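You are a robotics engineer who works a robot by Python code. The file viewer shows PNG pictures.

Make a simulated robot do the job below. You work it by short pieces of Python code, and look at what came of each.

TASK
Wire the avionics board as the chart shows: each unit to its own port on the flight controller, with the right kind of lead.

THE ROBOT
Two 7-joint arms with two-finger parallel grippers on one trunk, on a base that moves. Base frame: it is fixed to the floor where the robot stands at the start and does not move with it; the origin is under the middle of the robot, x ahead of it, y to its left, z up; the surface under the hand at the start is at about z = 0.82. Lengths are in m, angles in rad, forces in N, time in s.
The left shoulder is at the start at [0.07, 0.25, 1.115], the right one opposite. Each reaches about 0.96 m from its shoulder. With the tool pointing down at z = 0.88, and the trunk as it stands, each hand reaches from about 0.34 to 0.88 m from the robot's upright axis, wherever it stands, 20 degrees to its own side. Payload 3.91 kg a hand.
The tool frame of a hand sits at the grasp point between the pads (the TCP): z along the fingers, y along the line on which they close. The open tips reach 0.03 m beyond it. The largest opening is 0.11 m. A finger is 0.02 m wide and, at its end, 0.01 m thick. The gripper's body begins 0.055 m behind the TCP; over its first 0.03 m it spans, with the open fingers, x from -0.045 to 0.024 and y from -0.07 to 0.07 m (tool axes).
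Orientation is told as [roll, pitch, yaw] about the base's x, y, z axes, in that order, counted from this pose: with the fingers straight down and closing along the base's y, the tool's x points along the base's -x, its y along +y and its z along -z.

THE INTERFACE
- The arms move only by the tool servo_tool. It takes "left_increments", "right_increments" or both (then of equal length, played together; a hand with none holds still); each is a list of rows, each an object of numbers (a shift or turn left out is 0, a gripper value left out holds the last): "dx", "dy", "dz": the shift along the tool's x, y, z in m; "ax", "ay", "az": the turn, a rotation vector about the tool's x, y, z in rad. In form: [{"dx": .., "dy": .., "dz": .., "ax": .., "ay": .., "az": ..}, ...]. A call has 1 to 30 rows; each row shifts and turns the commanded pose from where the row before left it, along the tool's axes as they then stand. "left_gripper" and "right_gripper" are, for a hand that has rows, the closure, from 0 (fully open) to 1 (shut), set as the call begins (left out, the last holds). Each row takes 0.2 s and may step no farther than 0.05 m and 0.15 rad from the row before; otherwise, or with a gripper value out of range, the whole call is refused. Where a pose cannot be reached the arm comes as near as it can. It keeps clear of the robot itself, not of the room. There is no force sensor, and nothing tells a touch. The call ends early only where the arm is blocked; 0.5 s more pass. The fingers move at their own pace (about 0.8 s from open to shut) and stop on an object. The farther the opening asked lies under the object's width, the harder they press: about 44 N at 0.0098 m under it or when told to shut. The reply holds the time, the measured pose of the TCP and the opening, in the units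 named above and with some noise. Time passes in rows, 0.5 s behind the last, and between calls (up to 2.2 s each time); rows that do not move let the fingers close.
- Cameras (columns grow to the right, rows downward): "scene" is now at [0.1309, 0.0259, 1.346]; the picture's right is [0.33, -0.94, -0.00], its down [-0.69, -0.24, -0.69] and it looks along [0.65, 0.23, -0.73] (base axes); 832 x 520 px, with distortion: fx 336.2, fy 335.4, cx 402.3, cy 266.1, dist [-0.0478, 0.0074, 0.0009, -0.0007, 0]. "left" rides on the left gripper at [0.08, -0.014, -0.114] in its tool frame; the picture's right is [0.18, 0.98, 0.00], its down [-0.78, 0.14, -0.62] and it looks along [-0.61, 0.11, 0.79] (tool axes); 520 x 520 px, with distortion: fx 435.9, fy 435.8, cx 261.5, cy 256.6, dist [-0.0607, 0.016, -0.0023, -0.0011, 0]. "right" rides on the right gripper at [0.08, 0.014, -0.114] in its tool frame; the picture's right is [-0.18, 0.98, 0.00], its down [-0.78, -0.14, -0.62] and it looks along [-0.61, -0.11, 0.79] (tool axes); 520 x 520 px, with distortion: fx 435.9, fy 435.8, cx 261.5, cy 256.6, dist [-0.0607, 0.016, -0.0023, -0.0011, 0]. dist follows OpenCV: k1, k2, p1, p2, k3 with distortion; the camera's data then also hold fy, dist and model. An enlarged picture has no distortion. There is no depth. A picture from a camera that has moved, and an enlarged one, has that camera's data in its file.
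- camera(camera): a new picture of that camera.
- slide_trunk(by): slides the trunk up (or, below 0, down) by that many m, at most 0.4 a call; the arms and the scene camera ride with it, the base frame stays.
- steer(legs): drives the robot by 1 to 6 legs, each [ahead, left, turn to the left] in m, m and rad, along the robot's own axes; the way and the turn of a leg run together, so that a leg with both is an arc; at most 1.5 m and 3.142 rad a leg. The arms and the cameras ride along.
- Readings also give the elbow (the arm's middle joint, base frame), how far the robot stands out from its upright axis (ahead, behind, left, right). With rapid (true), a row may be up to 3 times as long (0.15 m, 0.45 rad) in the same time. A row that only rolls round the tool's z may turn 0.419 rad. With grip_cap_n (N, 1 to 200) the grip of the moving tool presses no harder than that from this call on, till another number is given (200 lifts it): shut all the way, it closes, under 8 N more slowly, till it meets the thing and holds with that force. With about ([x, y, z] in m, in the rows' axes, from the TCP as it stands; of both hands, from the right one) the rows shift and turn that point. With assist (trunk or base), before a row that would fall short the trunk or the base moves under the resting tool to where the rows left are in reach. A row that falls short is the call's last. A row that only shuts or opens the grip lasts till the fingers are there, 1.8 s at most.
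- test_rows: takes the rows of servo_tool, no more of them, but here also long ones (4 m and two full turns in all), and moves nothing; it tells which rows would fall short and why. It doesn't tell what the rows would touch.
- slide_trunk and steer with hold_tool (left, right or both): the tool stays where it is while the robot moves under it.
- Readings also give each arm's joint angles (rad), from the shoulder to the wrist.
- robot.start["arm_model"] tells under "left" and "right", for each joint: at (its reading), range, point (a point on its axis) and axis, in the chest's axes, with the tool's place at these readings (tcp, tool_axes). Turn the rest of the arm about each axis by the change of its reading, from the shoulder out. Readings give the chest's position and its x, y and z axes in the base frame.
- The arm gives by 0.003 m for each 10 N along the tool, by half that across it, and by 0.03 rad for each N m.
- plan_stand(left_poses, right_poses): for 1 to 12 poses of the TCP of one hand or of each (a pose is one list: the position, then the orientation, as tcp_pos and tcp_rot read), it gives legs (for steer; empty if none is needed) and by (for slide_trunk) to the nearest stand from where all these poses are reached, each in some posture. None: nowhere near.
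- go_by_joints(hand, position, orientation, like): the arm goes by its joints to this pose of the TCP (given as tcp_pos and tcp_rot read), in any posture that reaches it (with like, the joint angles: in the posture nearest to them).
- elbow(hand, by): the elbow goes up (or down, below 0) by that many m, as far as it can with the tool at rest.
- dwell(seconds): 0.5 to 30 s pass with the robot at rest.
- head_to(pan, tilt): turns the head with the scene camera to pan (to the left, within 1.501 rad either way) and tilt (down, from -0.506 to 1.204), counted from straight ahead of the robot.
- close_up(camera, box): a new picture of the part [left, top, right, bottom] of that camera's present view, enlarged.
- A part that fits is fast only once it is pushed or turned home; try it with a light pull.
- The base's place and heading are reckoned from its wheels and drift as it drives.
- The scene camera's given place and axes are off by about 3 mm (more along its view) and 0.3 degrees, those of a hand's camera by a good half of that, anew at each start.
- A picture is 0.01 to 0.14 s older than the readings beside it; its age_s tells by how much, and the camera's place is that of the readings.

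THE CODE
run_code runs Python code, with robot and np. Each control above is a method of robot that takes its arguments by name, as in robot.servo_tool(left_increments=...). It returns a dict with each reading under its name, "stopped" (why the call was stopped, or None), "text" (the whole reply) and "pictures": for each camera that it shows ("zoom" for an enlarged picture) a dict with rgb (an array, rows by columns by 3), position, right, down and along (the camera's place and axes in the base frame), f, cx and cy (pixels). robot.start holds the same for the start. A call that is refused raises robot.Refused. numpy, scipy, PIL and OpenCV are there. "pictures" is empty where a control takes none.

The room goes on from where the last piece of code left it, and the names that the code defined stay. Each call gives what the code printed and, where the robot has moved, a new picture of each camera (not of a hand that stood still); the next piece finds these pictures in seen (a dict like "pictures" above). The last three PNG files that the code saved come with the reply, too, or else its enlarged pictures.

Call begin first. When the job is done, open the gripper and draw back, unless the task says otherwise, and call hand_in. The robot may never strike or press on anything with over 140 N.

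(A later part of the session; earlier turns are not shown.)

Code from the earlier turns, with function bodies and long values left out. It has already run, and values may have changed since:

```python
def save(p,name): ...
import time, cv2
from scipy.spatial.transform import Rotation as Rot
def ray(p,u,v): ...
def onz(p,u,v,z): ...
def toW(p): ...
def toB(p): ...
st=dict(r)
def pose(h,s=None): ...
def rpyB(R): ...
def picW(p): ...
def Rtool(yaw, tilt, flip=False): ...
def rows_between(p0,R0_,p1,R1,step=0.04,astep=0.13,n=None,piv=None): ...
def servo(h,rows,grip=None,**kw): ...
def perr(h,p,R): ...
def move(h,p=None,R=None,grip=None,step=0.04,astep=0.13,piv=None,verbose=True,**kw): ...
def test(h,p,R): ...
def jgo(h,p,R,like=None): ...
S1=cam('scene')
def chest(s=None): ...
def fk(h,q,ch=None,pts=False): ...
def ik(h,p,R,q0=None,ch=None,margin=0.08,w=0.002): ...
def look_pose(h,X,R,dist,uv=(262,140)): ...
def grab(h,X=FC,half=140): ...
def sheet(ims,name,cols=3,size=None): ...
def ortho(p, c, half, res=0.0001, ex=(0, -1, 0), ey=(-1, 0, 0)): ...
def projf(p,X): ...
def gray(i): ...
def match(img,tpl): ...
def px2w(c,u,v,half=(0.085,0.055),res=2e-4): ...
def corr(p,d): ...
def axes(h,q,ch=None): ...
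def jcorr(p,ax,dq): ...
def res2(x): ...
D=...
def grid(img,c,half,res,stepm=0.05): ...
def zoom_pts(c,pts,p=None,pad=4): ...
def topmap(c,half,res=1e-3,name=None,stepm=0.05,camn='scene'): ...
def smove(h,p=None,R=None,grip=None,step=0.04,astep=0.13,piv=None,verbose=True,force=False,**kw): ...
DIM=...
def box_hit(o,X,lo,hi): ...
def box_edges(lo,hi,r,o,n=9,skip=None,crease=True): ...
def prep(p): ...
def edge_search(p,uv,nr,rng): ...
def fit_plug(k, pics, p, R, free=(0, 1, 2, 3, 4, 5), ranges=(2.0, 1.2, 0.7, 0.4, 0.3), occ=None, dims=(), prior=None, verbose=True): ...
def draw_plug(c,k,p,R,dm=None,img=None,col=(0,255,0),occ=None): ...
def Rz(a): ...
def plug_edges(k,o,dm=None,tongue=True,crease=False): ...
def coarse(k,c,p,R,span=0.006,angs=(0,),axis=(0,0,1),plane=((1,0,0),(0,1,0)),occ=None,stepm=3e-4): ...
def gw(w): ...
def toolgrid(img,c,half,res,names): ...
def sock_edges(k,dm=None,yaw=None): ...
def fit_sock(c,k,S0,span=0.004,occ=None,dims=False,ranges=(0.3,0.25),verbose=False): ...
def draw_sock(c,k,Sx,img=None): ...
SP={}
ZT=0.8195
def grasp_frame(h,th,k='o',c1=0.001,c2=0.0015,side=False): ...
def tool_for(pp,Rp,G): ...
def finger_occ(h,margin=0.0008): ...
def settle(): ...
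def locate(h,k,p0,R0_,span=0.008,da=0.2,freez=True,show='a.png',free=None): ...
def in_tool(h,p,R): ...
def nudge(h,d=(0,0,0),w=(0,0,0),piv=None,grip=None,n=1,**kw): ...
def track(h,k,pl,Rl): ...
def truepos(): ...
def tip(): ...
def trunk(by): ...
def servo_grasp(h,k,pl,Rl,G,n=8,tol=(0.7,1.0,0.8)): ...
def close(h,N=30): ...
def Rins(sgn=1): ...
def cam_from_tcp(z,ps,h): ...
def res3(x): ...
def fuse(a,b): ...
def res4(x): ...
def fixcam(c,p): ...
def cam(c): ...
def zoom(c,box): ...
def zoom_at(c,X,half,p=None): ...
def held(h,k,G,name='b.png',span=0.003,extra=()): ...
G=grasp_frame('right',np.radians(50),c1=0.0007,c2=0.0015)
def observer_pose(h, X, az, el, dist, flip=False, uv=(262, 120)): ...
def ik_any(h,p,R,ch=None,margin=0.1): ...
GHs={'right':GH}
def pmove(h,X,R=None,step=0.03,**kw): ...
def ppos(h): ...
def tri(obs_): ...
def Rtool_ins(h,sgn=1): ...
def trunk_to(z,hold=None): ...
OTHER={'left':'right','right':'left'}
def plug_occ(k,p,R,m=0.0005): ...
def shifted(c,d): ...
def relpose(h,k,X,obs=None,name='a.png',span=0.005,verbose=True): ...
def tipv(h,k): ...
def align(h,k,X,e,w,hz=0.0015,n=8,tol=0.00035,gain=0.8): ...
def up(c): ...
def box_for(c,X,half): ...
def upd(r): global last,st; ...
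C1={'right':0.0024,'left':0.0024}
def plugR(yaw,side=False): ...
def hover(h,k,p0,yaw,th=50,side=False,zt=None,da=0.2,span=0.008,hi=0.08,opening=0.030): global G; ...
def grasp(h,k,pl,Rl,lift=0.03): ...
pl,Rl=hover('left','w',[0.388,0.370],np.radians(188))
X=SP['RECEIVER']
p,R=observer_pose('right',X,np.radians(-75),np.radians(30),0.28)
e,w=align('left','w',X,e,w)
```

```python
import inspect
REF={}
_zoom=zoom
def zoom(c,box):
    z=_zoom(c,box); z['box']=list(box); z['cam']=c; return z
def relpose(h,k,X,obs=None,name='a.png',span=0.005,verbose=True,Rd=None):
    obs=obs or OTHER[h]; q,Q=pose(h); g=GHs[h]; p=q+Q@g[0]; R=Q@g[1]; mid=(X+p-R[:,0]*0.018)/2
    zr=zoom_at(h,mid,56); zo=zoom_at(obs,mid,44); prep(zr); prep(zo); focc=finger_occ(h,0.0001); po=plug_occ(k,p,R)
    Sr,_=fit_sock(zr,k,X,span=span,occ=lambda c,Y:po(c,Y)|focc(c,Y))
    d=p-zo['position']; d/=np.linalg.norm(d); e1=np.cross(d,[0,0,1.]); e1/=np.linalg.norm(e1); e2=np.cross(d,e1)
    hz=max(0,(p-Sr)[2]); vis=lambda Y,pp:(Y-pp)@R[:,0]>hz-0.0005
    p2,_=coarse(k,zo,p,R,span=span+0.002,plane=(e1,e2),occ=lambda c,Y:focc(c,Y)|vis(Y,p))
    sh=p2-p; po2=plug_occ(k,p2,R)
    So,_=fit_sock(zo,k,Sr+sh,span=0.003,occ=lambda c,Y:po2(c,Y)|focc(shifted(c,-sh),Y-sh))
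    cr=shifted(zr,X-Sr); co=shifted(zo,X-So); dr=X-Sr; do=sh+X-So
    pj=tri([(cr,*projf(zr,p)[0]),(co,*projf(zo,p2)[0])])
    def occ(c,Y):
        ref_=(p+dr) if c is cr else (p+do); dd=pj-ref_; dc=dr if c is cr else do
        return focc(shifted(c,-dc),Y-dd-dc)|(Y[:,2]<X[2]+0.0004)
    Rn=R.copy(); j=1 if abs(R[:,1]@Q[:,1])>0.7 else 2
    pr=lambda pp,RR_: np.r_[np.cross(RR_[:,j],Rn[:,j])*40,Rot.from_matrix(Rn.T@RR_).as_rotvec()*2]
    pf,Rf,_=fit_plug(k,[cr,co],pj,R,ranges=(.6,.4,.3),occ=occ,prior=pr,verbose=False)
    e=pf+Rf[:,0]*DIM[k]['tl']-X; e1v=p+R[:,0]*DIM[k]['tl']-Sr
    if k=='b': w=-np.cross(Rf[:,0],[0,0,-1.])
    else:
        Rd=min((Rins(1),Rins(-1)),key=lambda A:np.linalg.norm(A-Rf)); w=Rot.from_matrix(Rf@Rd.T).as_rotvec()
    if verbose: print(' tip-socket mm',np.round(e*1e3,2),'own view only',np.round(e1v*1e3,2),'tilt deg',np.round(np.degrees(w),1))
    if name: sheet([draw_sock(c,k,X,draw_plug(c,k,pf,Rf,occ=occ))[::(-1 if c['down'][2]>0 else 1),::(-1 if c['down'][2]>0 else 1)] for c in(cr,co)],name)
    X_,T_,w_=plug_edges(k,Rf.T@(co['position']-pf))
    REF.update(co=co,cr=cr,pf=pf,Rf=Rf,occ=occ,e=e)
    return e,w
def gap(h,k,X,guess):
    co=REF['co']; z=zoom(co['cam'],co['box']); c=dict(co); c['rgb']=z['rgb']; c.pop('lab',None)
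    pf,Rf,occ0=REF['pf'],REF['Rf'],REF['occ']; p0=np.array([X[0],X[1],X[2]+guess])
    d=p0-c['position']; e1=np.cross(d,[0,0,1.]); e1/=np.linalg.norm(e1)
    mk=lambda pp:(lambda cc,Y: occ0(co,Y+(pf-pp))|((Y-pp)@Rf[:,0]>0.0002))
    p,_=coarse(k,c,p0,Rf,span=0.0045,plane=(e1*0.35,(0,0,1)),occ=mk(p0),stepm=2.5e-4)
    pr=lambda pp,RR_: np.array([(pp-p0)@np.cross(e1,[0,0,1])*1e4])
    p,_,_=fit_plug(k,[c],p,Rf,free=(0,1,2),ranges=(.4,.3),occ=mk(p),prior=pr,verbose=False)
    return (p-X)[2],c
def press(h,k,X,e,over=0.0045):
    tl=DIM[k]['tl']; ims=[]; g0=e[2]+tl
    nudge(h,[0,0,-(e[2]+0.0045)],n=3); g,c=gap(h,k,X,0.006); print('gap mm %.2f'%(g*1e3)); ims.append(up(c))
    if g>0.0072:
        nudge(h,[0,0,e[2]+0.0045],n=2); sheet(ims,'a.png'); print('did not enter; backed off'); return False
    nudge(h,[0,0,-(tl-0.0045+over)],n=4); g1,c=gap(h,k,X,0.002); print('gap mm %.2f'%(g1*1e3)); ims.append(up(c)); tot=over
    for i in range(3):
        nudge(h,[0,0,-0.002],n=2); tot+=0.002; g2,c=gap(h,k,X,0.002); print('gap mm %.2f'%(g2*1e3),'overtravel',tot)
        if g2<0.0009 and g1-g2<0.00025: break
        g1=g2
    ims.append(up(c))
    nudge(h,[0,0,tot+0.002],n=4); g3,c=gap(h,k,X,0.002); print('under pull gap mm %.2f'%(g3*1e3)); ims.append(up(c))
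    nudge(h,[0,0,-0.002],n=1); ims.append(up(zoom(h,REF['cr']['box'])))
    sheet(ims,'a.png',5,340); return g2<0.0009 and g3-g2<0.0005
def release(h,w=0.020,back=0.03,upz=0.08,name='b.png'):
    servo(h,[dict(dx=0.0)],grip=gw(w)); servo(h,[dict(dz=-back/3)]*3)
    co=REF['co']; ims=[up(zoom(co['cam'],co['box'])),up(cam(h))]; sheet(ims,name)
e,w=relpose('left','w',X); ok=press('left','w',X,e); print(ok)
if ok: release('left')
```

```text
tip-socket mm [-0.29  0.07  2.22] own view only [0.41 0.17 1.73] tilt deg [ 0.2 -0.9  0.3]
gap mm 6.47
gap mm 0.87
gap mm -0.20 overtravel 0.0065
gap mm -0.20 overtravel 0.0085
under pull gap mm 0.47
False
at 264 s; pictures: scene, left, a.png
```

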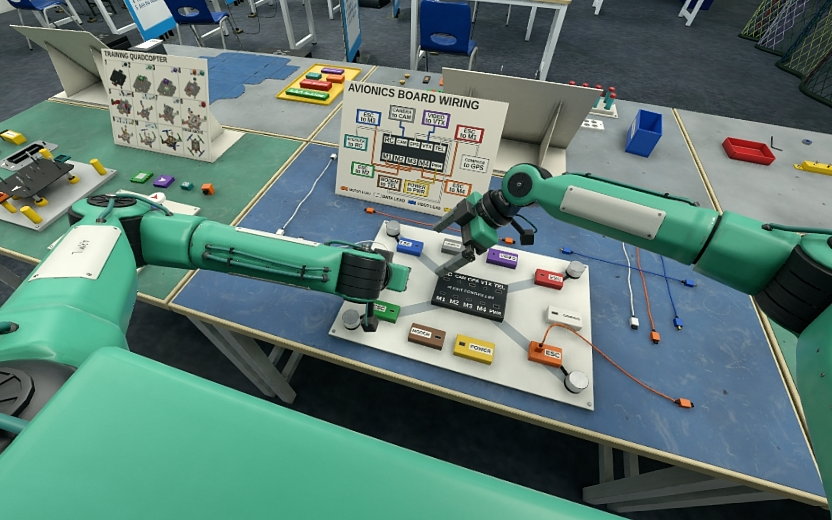

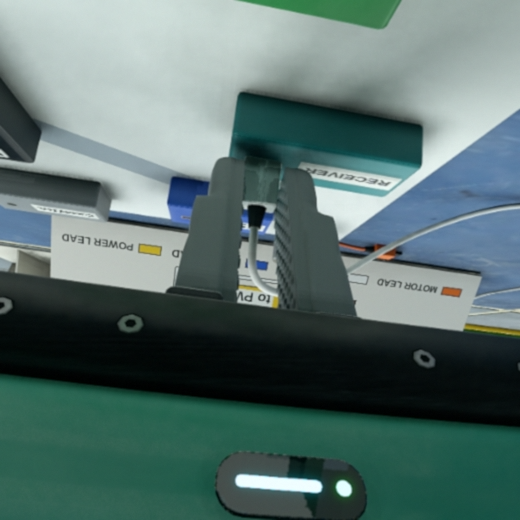

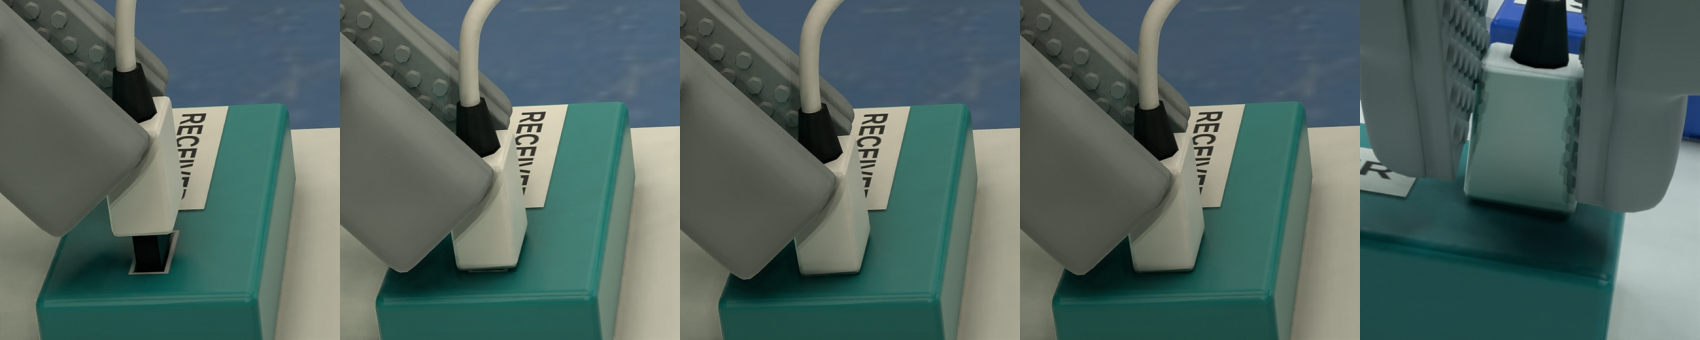

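```python
def drift(a,b):
    ga=cv2.cvtColor(a,cv2.COLOR_RGB2GRAY); gb=cv2.cvtColor(b,cv2.COLOR_RGB2GRAY)
    p0=cv2.goodFeaturesToTrack(cv2.GaussianBlur(ga,(0,0),1.2),150,0.02,10,blockSize=7)
    p1,s,er=cv2.calcOpticalFlowPyrLK(ga,gb,p0,None,winSize=(25,25),maxLevel=2); d=(p1-p0)[:,0]; m=(s[:,0]==1)&(np.linalg.norm(d,axis=1)<14)&(er[:,0]<12)
    d=d[m]
    if len(d)<3: return np.zeros(2)
    n=(np.linalg.norm(d[:,None]-d[None],axis=2)<0.8); i=n.sum(1).argmax(); return d[n[i]].mean(0)
def gap(h,k,X,guess):
    co=REF['co']; z=zoom(co['cam'],co['box']); c=dict(co); c['rgb']=z['rgb']; c.pop('lab',None)
    dv=drift(co['rgb'],z['rgb']); c['cx']=co['cx']+dv[0]; c['cy']=co['cy']+dv[1]
    pf,Rf,occ0=REF['pf'],REF['Rf'],REF['occ']; p0=np.array([X[0],X[1],X[2]+guess])
    d=p0-c['position']; e1=np.cross(d,[0,0,1.]); e1/=np.linalg.norm(e1)
    mk=lambda pp:(lambda cc,Y: occ0(co,Y+(pf-pp))|((Y-pp)@Rf[:,0]>0.0002))
    p,_=coarse(k,c,p0,Rf,span=0.0045,plane=(e1*0.35,(0,0,1)),occ=mk(p0),stepm=2.5e-4)
    pr=lambda pp,RR_: np.array([(pp-p0)@np.cross(e1,[0,0,1])*1e4])
    p,_,_=fit_plug(k,[c],p,Rf,free=(0,1,2),ranges=(.4,.3),occ=mk(p),prior=pr,verbose=False)
    c['dv']=dv
    return (p-X)[2],c
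ims=[]; cum=0
for dz in (0,-0.004,-0.003,0.007,0.001,0.001,0.001,-0.003):
    if dz: nudge('left',[0,0,dz],n=2)
    cum+=dz; g,c=gap('left','w',X,0.001); print('cmd %.1f gap %.2f'%(cum*1e3,g*1e3),c['dv'],st['left_joint angles']); ims.append(up(c)[280:470,120:380])
sheet(ims,'a.png',4,300)
```

```text
cmd 0.0 gap 0.59 [ 1.3191 -1.5457] [1.124, 0.822, -1.67, 2.149, 0.346, -1.311, 1.543]
cmd -4.0 gap 0.55 [-4.0747 -3.2573] [1.131, 0.82, -1.686, 2.147, 0.33, -1.306, 1.559]
cmd -7.0 gap 0.16 [-5.7299 -3.9601] [1.129, 0.817, -1.688, 2.145, 0.323, -1.312, 1.56]
cmd 0.0 gap 0.21 [0.445  2.2936] [1.133, 0.82, -1.682, 2.149, 0.339, -1.309, 1.553]
cmd 1.0 gap 0.25 [1.3133 0.387 ] [1.133, 0.82, -1.681, 2.147, 0.346, -1.311, 1.552]
cmd 2.0 gap 0.56 [ 1.174  -1.3688] [1.134, 0.82, -1.681, 2.15, 0.347, -1.312, 1.55]
cmd 3.0 gap 1.10 [ 1.5761 -0.7273] [1.134, 0.819, -1.679, 2.149, 0.351, -1.314, 1.548]
cmd 0.0 gap 1.11 [ 1.0807 -0.9683] [1.133, 0.82, -1.679, 2.149, 0.346, -1.311, 1.55]
at 268 s; pictures: scene, a.png
```

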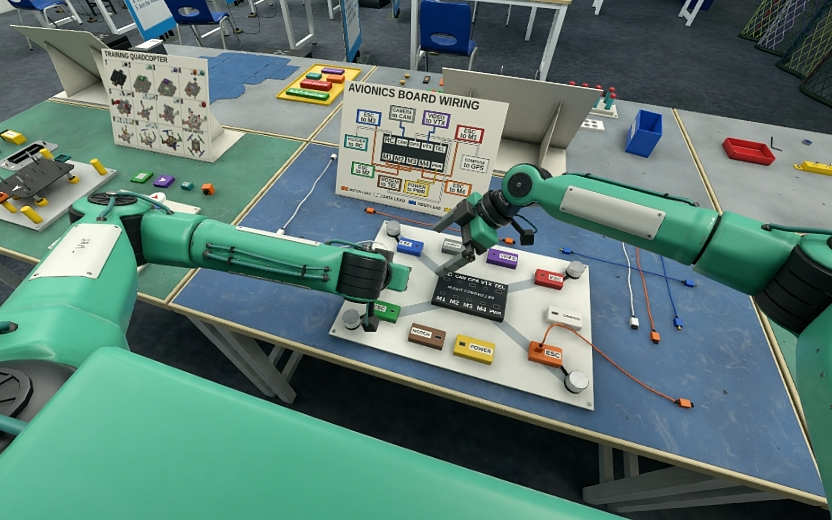

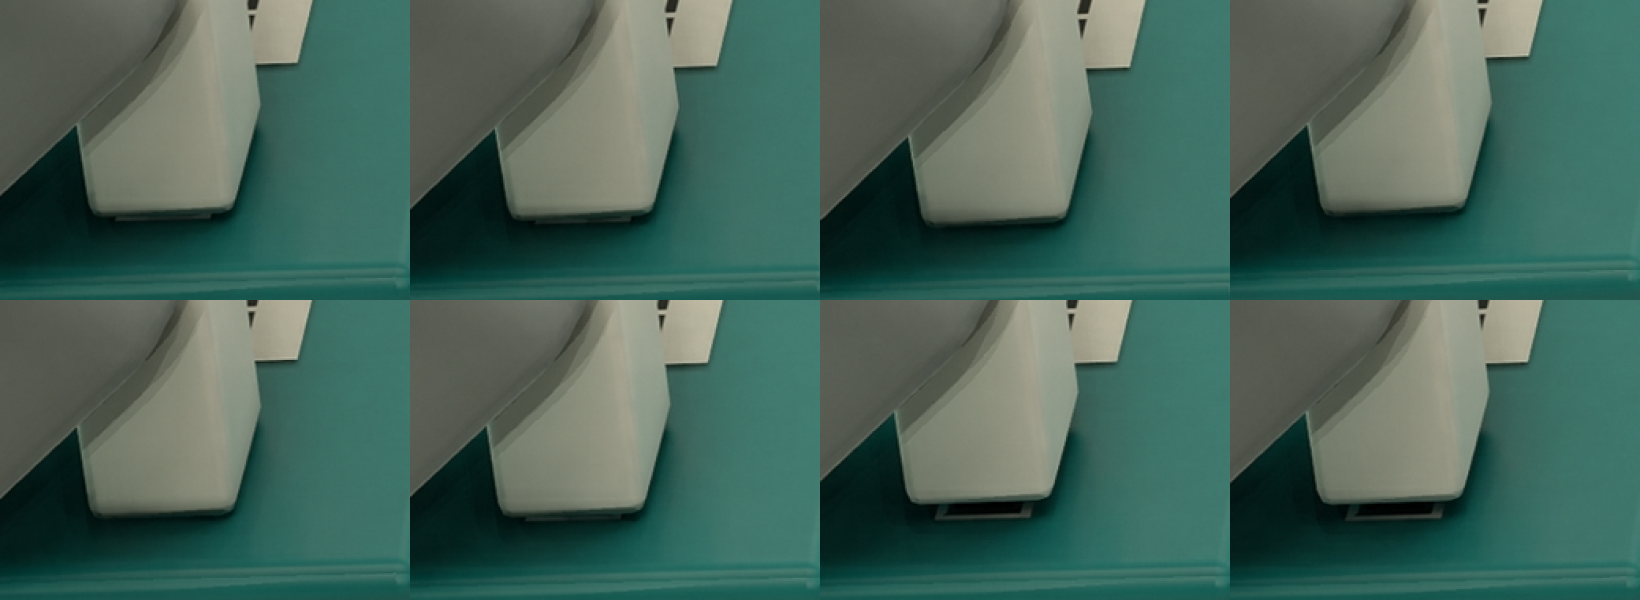

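```python
ims=[]; cum=0
for dz in (-0.005,-0.002,-0.003,-0.003,0.013,0.001,0.001,0.001,-0.003):
    nudge('left',[0,0,dz],n=3)
    cum+=dz; g,c=gap('left','w',X,0.001); print('cmd %.1f gap %.2f'%(cum*1e3,g*1e3),c['dv'],st['left_joint angles']); ims.append(up(c)[280:470,120:380])
sheet(ims,'a.png',5,240)
GHs['left']=held('left','w',GHs['left'],name=None)
```

```text
cmd -5.0 gap 0.45 [-4.5944 -2.2403] [1.124, 0.82, -1.681, 2.147, 0.323, -1.309, 1.555]
cmd -7.0 gap 0.08 [-5.0232 -1.4838] [1.122, 0.819, -1.679, 2.147, 0.318, -1.309, 1.557]
cmd -10.0 gap -0.01 [-6.2482 -3.0062] [1.119, 0.819, -1.679, 2.145, 0.309, -1.309, 1.559]
cmd -13.0 gap -0.20 [-7.3471 -2.9802] [1.112, 0.817, -1.681, 2.143, 0.293, -1.309, 1.564]
cmd -0.0 gap -0.03 [2.348  1.2168] [1.121, 0.82, -1.67, 2.147, 0.335, -1.311, 1.548]
cmd 1.0 gap 0.13 [ 3.4356 -0.7319] [1.122, 0.82, -1.67, 2.147, 0.339, -1.311, 1.545]
cmd 2.0 gap 0.62 [0. 0.] [1.122, 0.82, -1.669, 2.147, 0.342, -1.312, 1.545]
cmd 3.0 gap 1.26 [3.7768 0.6691] [1.122, 0.82, -1.669, 2.149, 0.34, -1.314, 1.545]
cmd -0.0 gap 1.65 [ 0.3208 -1.064 ] [1.136, 0.82, -1.684, 2.149, 0.339, -1.309, 1.555]
fit w n 15 median mm 0.014 inl 1.00 {}
held: in tool [0.0027 0.0005 0.0414] slip mm (a,w,t) [-0.98 -0.21  0.93] turn deg [ 0.1  0.3 -0. ] width 0.0129
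at 275 s; pictures: scene, a.png
```

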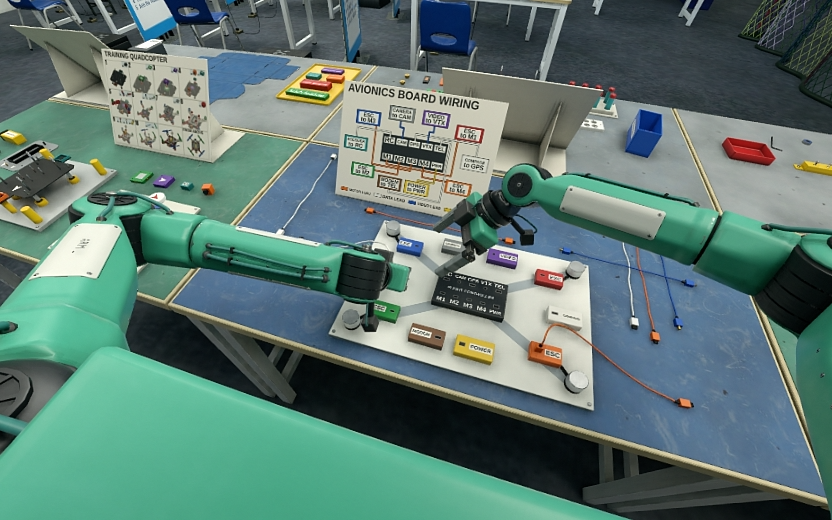

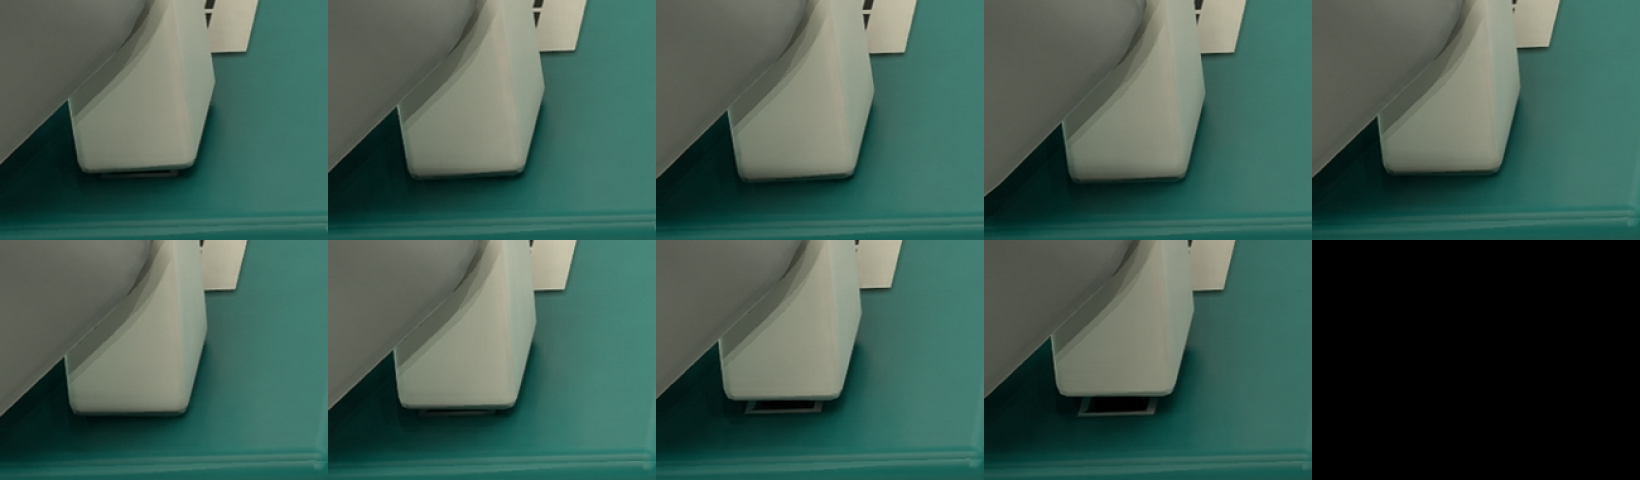

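```python
for dz in (-0.009,0.006):
    nudge('left',[0,0,dz],n=3); g,c=gap('left','w',X,0.001); print('gap %.2f'%(g*1e3))
release('left'); g,c=gap('left','w',X,0.001); print('released gap %.2f'%(g*1e3))
def press(h,k,X,e,over=0.006):
    tl=DIM[k]['tl']; ims=[]
    nudge(h,[0,0,-(e[2]+0.005)],n=3); g,c=gap(h,k,X,0.006); print('gap mm %.2f'%(g*1e3)); ims.append(up(c))
    if g>0.0073:
        nudge(h,[0,0,e[2]+0.005],n=2); sheet(ims,'a.png'); print('did not enter; backed off'); return False
    nudge(h,[0,0,-(tl-0.005+over)],n=4); g1,c=gap(h,k,X,0.002); print('gap mm %.2f'%(g1*1e3)); ims.append(up(c)); tot=over
    for i in range(3):
        nudge(h,[0,0,-0.002],n=2); tot+=0.002; g2,c=gap(h,k,X,0.002); print('gap mm %.2f'%(g2*1e3),'overtravel %.4f'%tot)
        if g2<0.0006 and g1-g2<0.0003: break
        g1=g2
    ims.append(up(c))
    nudge(h,[0,0,tot-0.0005],n=4); g3,c=gap(h,k,X,0.002); print('light pull: gap mm %.2f'%(g3*1e3)); ims.append(up(c))
    nudge(h,[0,0,-0.002],n=1); ims.append(up(zoom(h,REF['cr']['box'])))
    sheet(ims,'a.png',5,340); return g2<0.0006 and g3<0.0006
```

```text
gap -0.07
gap -0.09
released gap 0.03
at 278 s; pictures: scene, left, b.png
```

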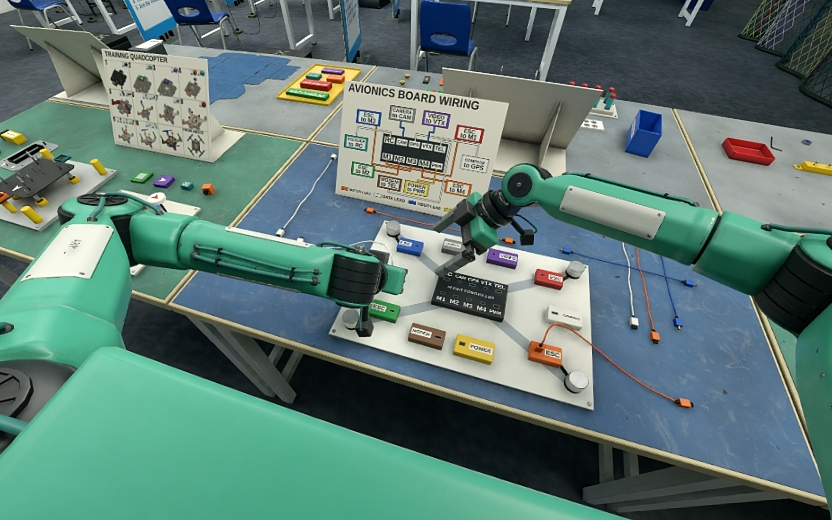

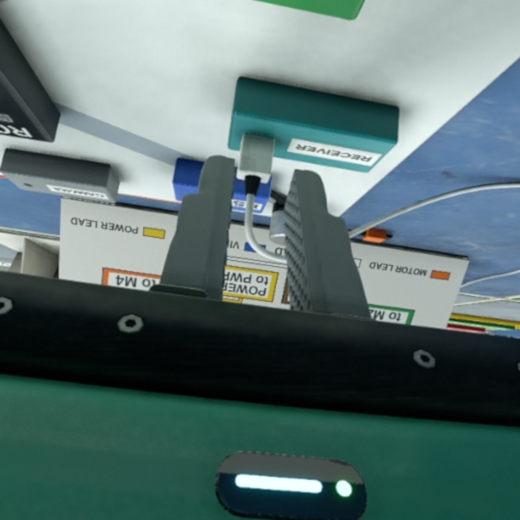

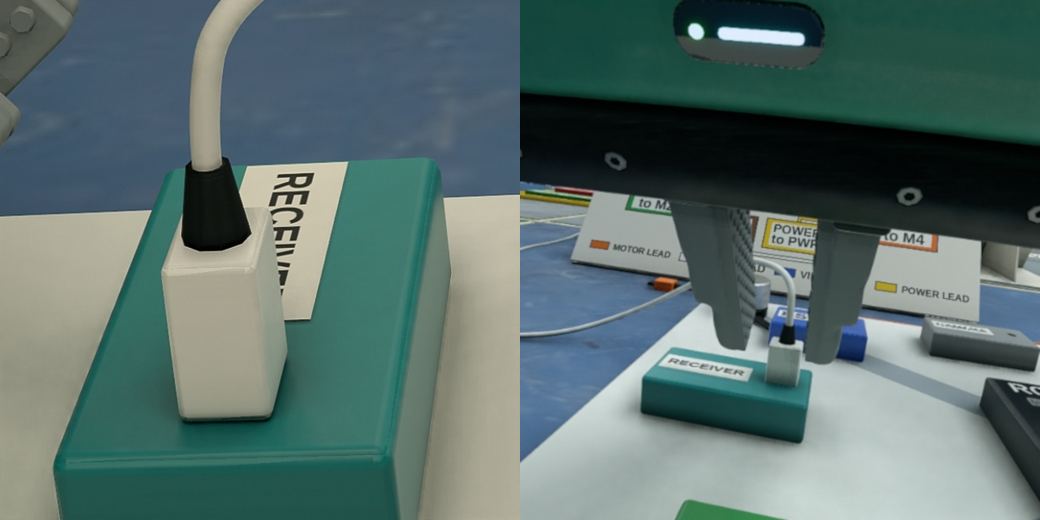

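```python
def rise(h,dz=0.10,**kw): p,R=pose(h); return smove(h,p+[0,0,dz],R,verbose=False,**kw)
rise('left'); rise('right',0.08)
PARK={'left':([0.40,0.58,1.15],Rtool(0.2,0.2)),'right':([0.40,-0.58,1.15],Rtool(-0.2,0.2))}
def park(h): smove(h,*PARK[h],verbose=False)
park('left'); park('right')
upd(robot.head_to(pan=0.2,tilt=0.9))
topmap([0.64,0.24,0.832],(0.40,0.30),7e-4,'a.png')
Sa=robot.start['pictures']['scene']; Sa=corr(picW(Sa),D['scene']); Sb=corr(S1,D['scene'])
print('chart top right',tri([(Sa,397,66),(Sb,397,97)]), 'in plane y=0.011', (lambda o,d:o+d*(0.011-o[1])/d[1])(*ray(Sa,397,66)))
Sc=cam('scene'); save(zoom('scene',[290,60,520,240]),'b.png')
```

```text
chart top right [0.7656 0.0099 1.1698] in plane y=0.011 [0.8642 0.011  1.1456]
at 289 s; pictures: scene, right, left, a.png, b.png
```

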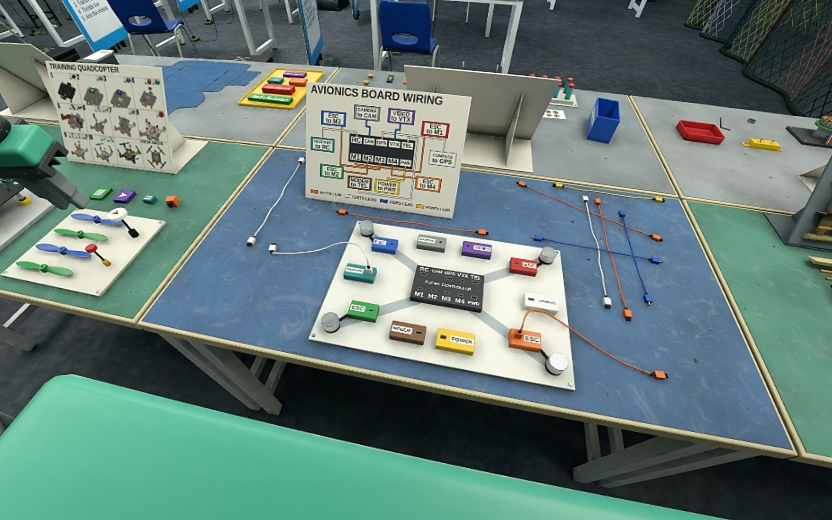

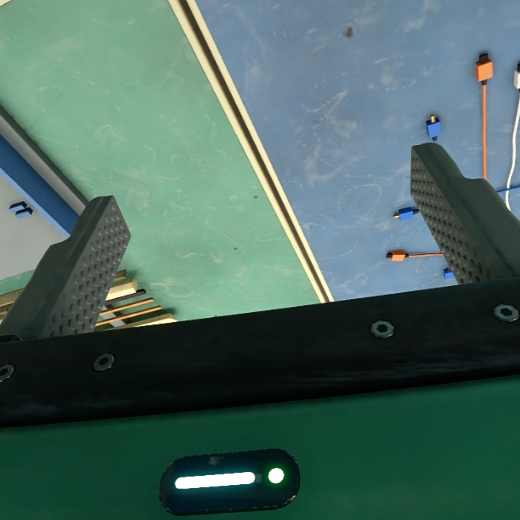

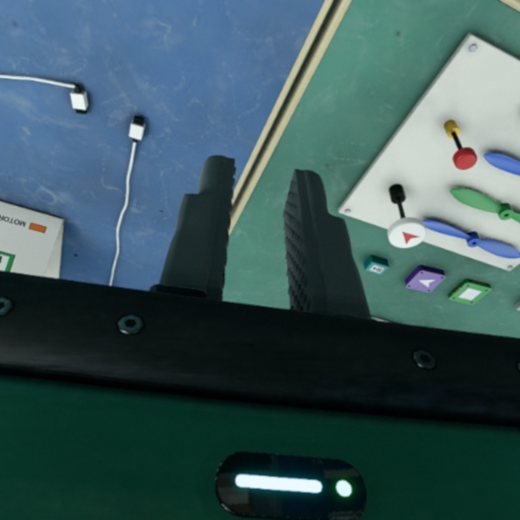

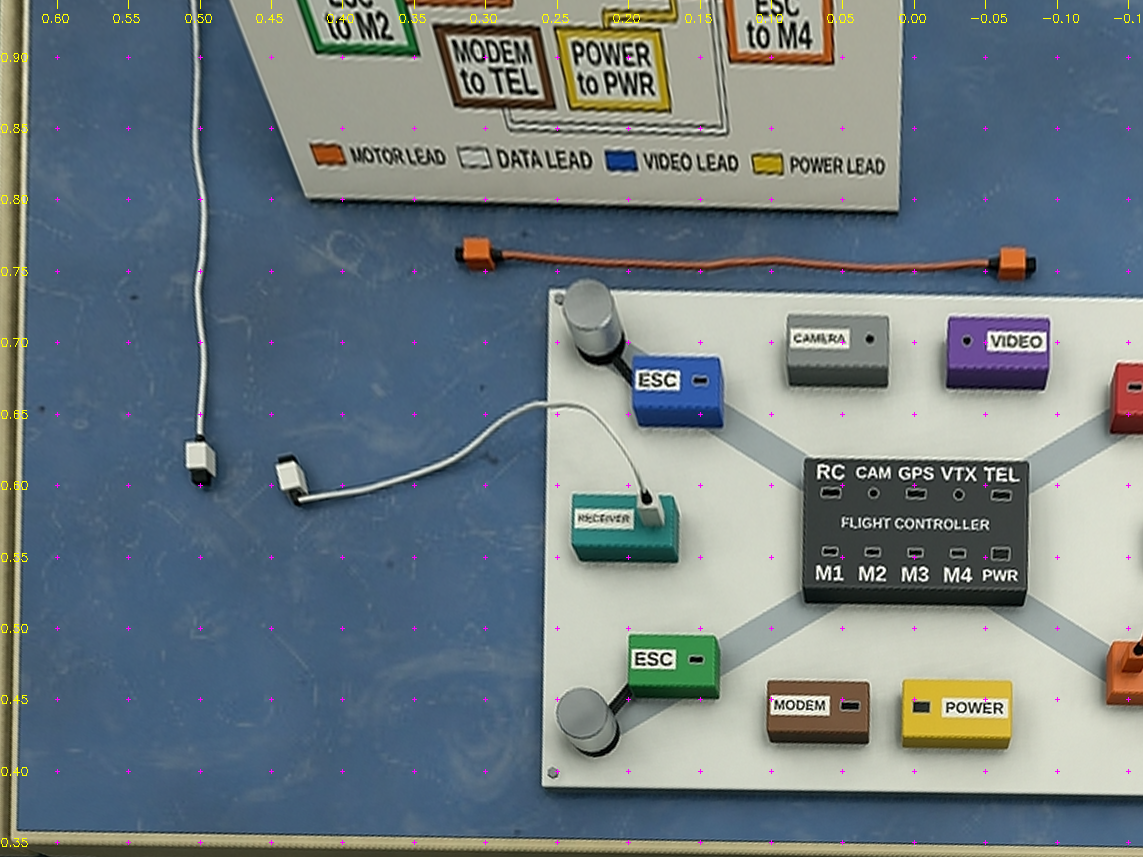

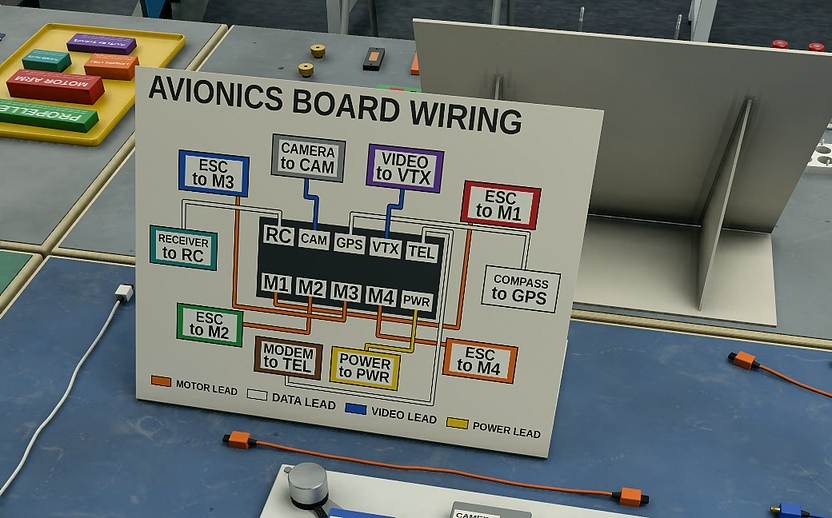

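```python
o,d=ray(Sc,328,84); print('chart top left',o+d*(0.425-o[1])/d[1])
def hover(h,k,p0,yaw,th=50,side=False,zt=None,da=0.2,span=0.008,hi=0.08,opening=0.030,c2=0.004):
    global G
    G=grasp_frame(h,np.radians(th),k,C1[h],c2,side); hh=(DIM[k]['W'] if side else DIM[k]['T'])/2
    pl=np.array([p0[0],p0[1],(zt or ZT)+hh]); Rl=plugR(yaw,side)
    p,R=tool_for(pl+[0,0,hi],Rl,G); smove(h,p,R,grip=gw(opening))
    p,R=tool_for(pl+[0,0,0.028],Rl,G); smove(h,p,R,verbose=False)
    return locate(h,k,pl,Rl,span=span,da=da)
upd(robot.head_to(pan=0.0,tilt=0.9))
trunk_to(1.17)
Gt=grasp_frame('left',np.radians(20),'o',C1['left'],-0.003)
smove('left',[0.55,0.25,1.10],Rtool(0,0.1))
for X_ in ([0.62,0.05,1.05],):
    p,R=tool_for(X_,plugR(-np.pi/2),Gt); print(test('left',p,R),ik_any('left',p,R))
p,R=tool_for([0.76,-0.078,0.8245],plugR(-np.pi/2),Gt); print(test('left',p,R),ik_any('left',p,R))
G5=grasp_frame('left',np.radians(50),'o',C1['left'],0.004)
p,R=tool_for([0.775,-0.16,0.8245],plugR(np.radians(-78)),G5); print(test('left',p,R),ik_any('left',p,R))
```

```text
chart top left [1.0926 0.425  1.023 ]
left at [0.5498 0.2488 1.0967] err mm [0.2 1.2 3.3] mrad [-0. -2.  7.] w 0.02 q [1.553, 0.881, -1.241, 1.927, 1.581, -1.817, 1.03]
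every row is in reach [ 1.7454  0.5388 -1.6124  1.5731  1.9028 -1.3192  2.589 ]
every row is in reach [ 1.3772 -0.0641 -1.6115  0.5656  1.7897 -1.1945  2.131 ]
every row is in reach [ 1.2242 -0.0081 -1.4201  0.6656  1.9792 -0.7961  2.0908]
at 294 s; pictures: scene, right, left
```

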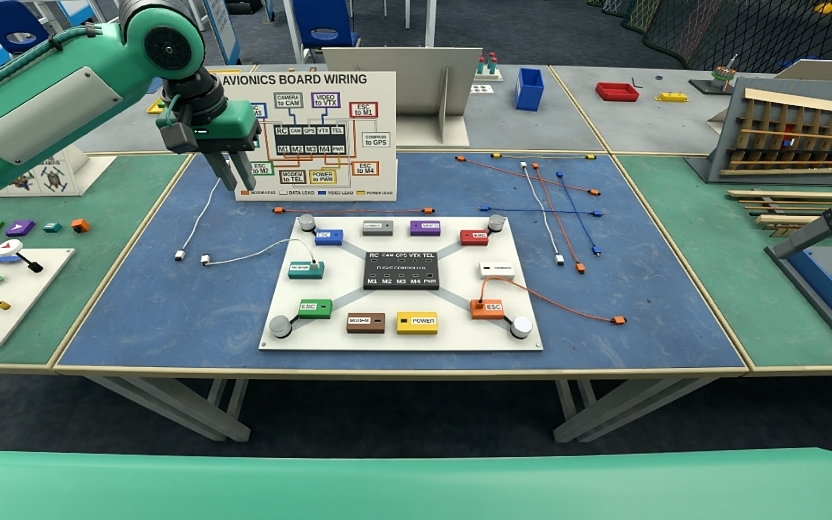

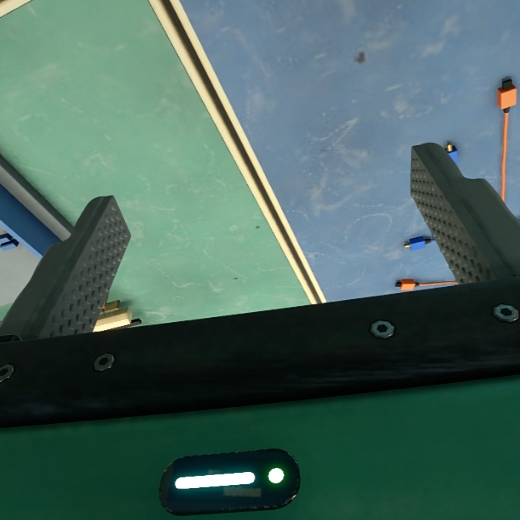

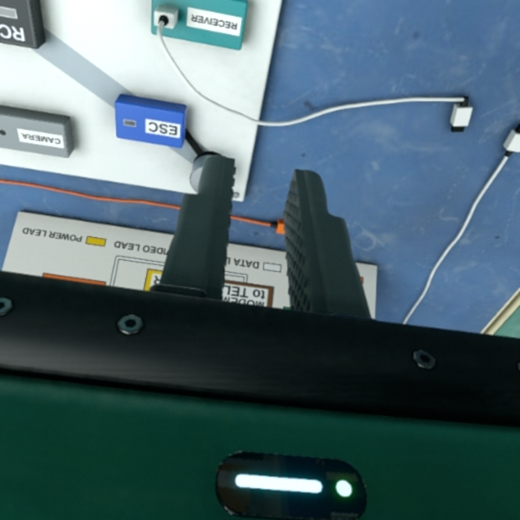

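```python
o,d=ray(Sc,307,83); T=o+d*(0.425-o[1])/d[1]; print('chart top left',T)
assert T[0]>0.86
p,R=tool_for([0.66,-0.03,1.03],plugR(-np.pi/2),Gt); smove('left',p,R)
pl,Rl=hover('left','o',[0.759,-0.079],np.radians(-90),th=20,c2=-0.003,opening=0.024)
```

```text
chart top left [0.9581 0.425  1.0809]
left at [ 0.6627 -0.0131  1.0628] err mm [-2.7 -0.2 -3.8] mrad [-5.  3. -4.] w 0.02 q [1.511, 0.298, -1.278, 1.349, 1.621, -1.522, 2.62]
left at [ 0.7581 -0.0599  0.9338] err mm [ 0.9 -2.4 -0.3] mrad [ 4.  1. -6.] w 0.0237 q [1.393, 0.014, -1.326, 0.759, 1.539, -1.367, 2.272]
fit o n 42 median mm 0.006 inl 1.00 {}
plug fixed-z [ 0.7622 -0.0772  0.8245] free [ 0.7622 -0.0772  0.8244] yaw deg -90.7 a_z 0.000
at 300 s; pictures: scene, left, a.png
```

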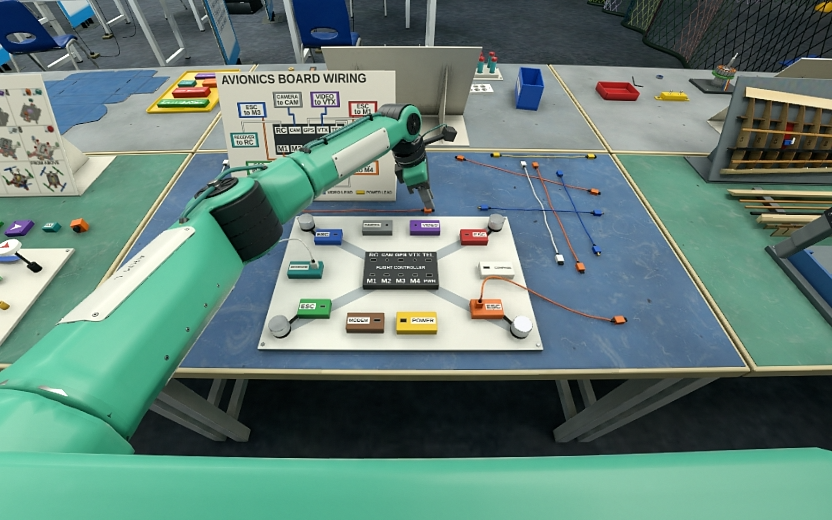

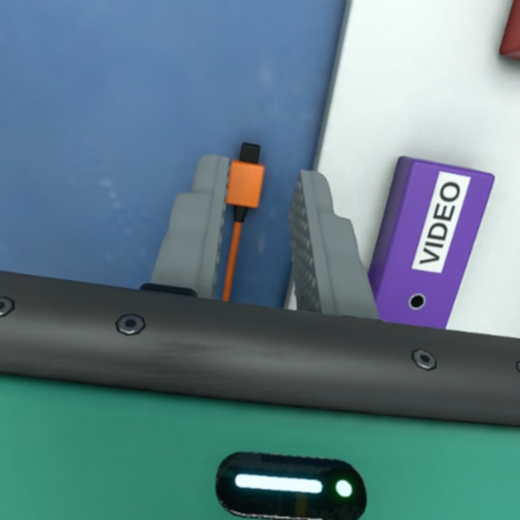

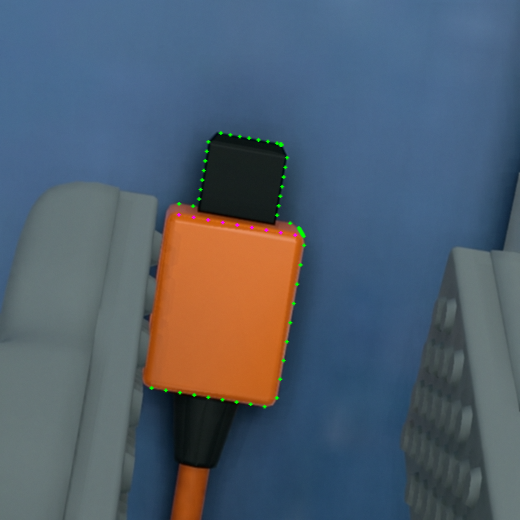

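```python
grasp('left','o',pl,Rl,lift=0.005)
nudge('left',[0.008,-0.06,0],n=6)
nudge('left',[0,0,-0.0045],n=2); P_=ppos('left'); print(P_)
servo('left',[dict(dx=0.0)],grip=gw(0.026)); rise('left',0.06)
pl,Rl=hover('left','o',P_[:2],np.radians(-90),th=50,opening=0.028)
```

```text
grasp err a,side,z mm [-0.3  0.2 -4.9] mrad [ 2. -0. -3.]
 grasp err a,side,z mm [ 0.8 -0.9 -1.6] mrad [-0.  0. -3.]
 grasp err a,side,z mm [-0.4  0.   0.1] mrad [-0.  0. -3.]
fit o n 32 median mm 0.019 inl 1.00 {}
held: in tool [0.0056 0.0003 0.0322] slip mm (a,w,t) [-0.42 -0.31  0.65] turn deg [-0.  -0.2 -0. ] width 0.0131
[ 0.7678 -0.1269  0.8234]
left at [ 0.7664 -0.093   0.9299] err mm [ 1.4 -0.5 -1.1] mrad [-4. -0. -0.] w 0.0278 q [1.232, 0.04, -1.075, 0.74, 1.752, -1.157, 2.021]
fit o n 74 median mm 0.047 inl 0.96 {}
plug fixed-z [ 0.7665 -0.1286  0.8245] free [ 0.7663 -0.1296  0.822 ] yaw deg -90.8 a_z 0.000
at 313 s; pictures: scene, left, b.png, a.png
```

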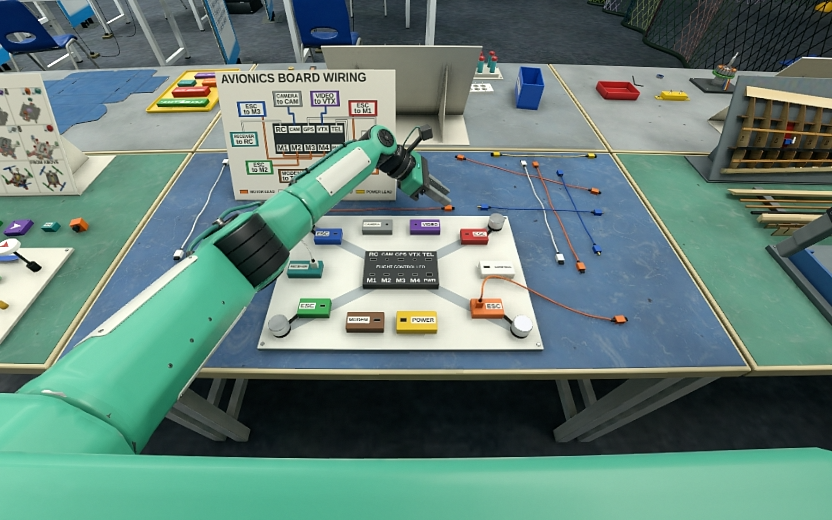

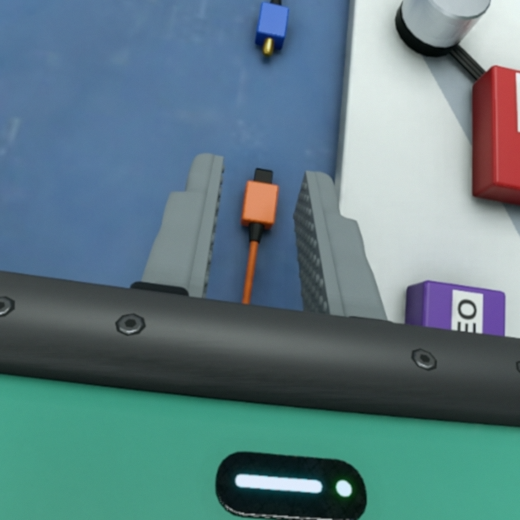

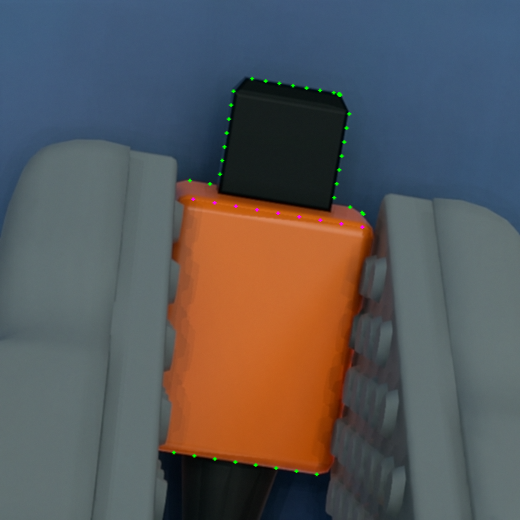

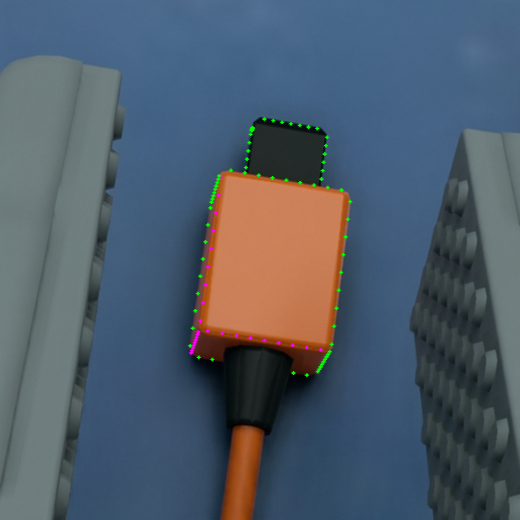

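```python
grasp('left','o',pl,Rl,lift=0.04)
pmove('left',[0.75,-0.06,0.98],Rtool(np.pi/2,-0.3))
trunk(0.08)
pmove('left',[0.73,0.12,1.10],Rtool(np.pi/2,0.0))
trunk(0.08)
pmove('left',[0.72,0.20,1.20],Rtool(np.pi/2,0.0),step=0.02)
pmove('left',[0.70,0.385,1.20],step=0.02); upd(robot.dwell(seconds=2))
save(zoom_at('scene',[0.70,0.42,0.88],60),'a.png'); save(zoom_at('left',[0.70,0.43,0.89],44),'b.png')
```

```text
grasp err a,side,z mm [-0.4  0.6 -6.3] mrad [ 4.  6. -2.]
 grasp err a,side,z mm [-0.2  0.2 -1.7] mrad [4. 6. 0.]
 grasp err a,side,z mm [-0.2  0.7 -0.6] mrad [ 4.  6. -0.]
fit o n 38 median mm 0.017 inl 1.00 {}
held: in tool [0.0027 0.0004 0.041 ] slip mm (a,w,t) [-0.28 -0.35  0.09] turn deg [-0.1 -1.4  0.1] width 0.013
left at [ 0.7488 -0.0452  1.0182] err mm [ 1.5 -0.1  0.1] mrad [-3. -0. -3.] w 0.0129 q [1.504, 0.054, -1.309, 0.845, 1.56, -1.504, 2.351]
left at [0.7287 0.1223 1.1408] err mm [1.6 0.4 0.2] mrad [4. 2. 4.] w 0.0129 q [1.595, 0.34, -1.388, 1.122, 1.508, -1.745, 2.347]
left at [0.7201 0.2026 1.2415] err mm [ 0.2  0.2 -0.5] mrad [-5.  2.  1.] w 0.0129 q [1.621, 0.497, -1.384, 1.211, 1.532, -1.782, 2.283]
left at [0.7012 0.3879 1.2412] err mm [-0.9 -0.4 -0.2] mrad [0. 0. 0.] w 0.0129 q [1.641, 0.799, -1.405, 1.241, 1.541, -1.787, 2.011]
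at 335 s; pictures: scene, right, left, a.png, b.png
```

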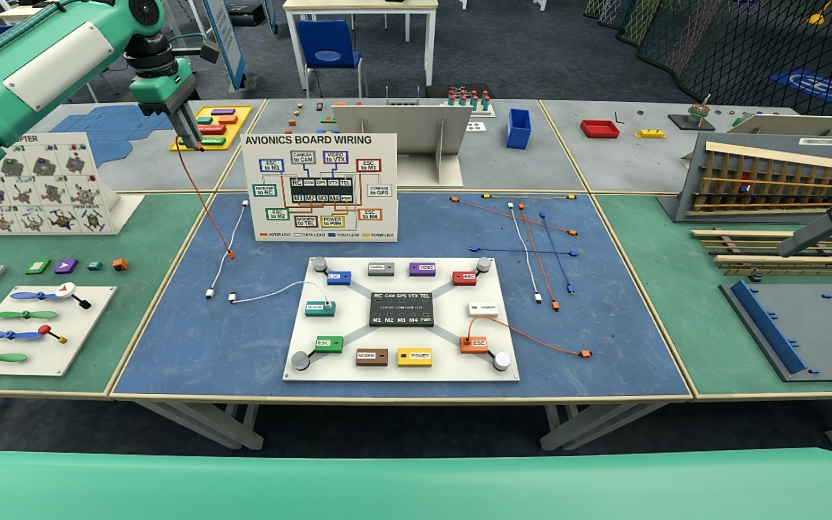

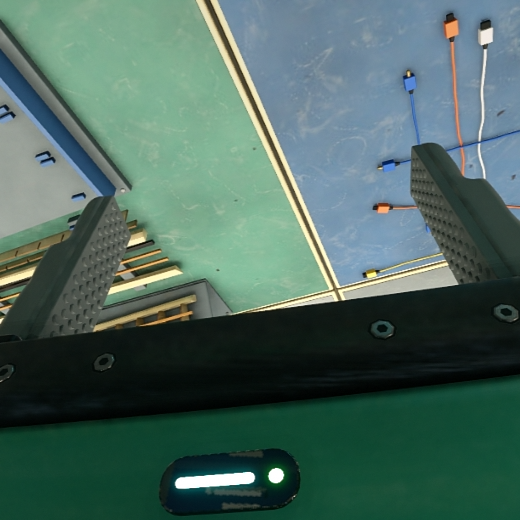

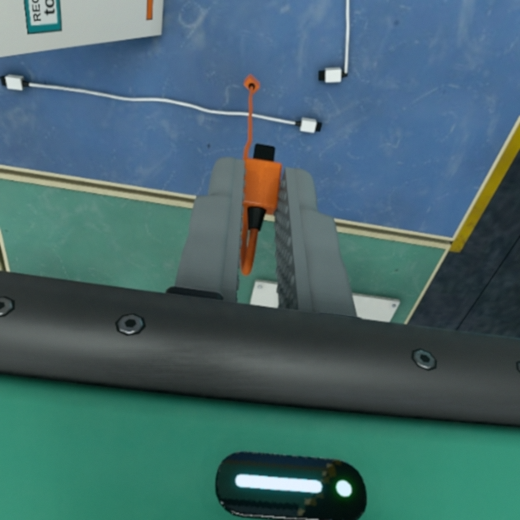

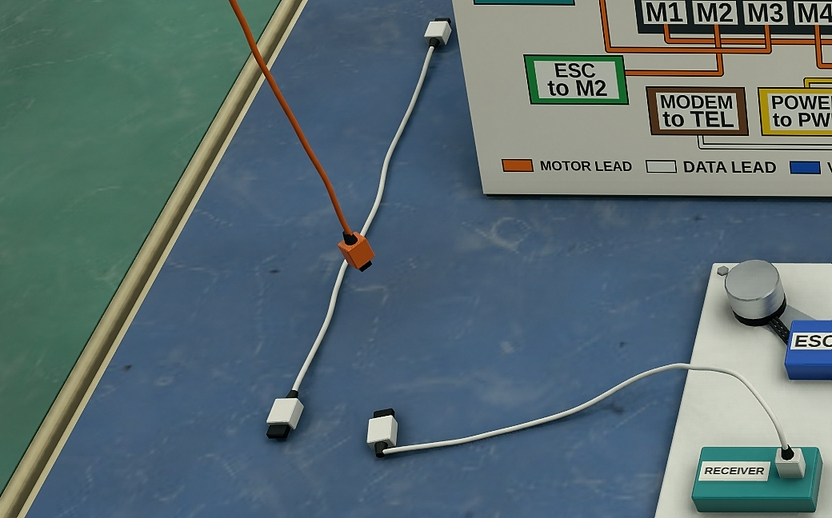

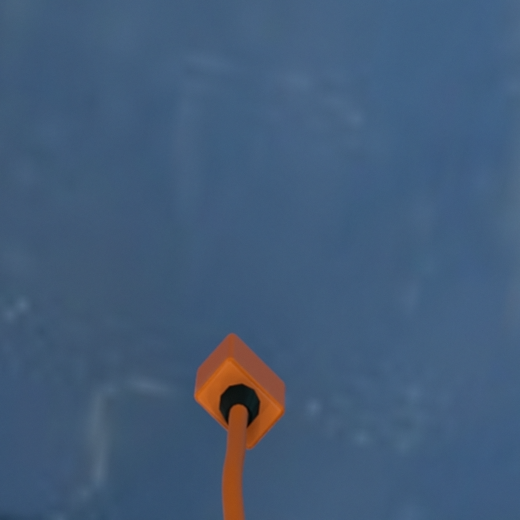

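```python
pmove('left',[0.705,0.385,1.155],step=0.012,verbose=False)
pmove('left',[0.685,0.36,1.132],step=0.008,verbose=False)
pmove('left',[0.66,0.32,1.09],step=0.012,verbose=False)
save(zoom_at('scene',[0.70,0.42,0.83],50),'a.png')
trunk(-0.06)
pmove('left',[0.66,0.22,0.99],Rtool(0.8,0.1),step=0.02)
X=SP['BLUE']
pmove('left',X+[0,0,0.085],Rtool_ins('left'))
save(zoom_at('scene',[0.66,0.36,0.85],70),'b.png')
```

```text
left at [0.6609 0.22   1.0309] err mm [-1.7 -1.2  0.1] mrad [-2. -4. -1.] w 0.0129 q [1.447, 0.663, -1.511, 1.548, 1.374, -1.564, 1.688]
left at [0.6333 0.1454 0.9687] err mm [-0.1 -0.4 -1.2] mrad [ 9. -1.  4.] w 0.0129 q [1.377, 0.681, -1.77, 1.918, 0.56, -1.183, 1.518]
at 346 s; pictures: scene, right, left, a.png, b.png
```

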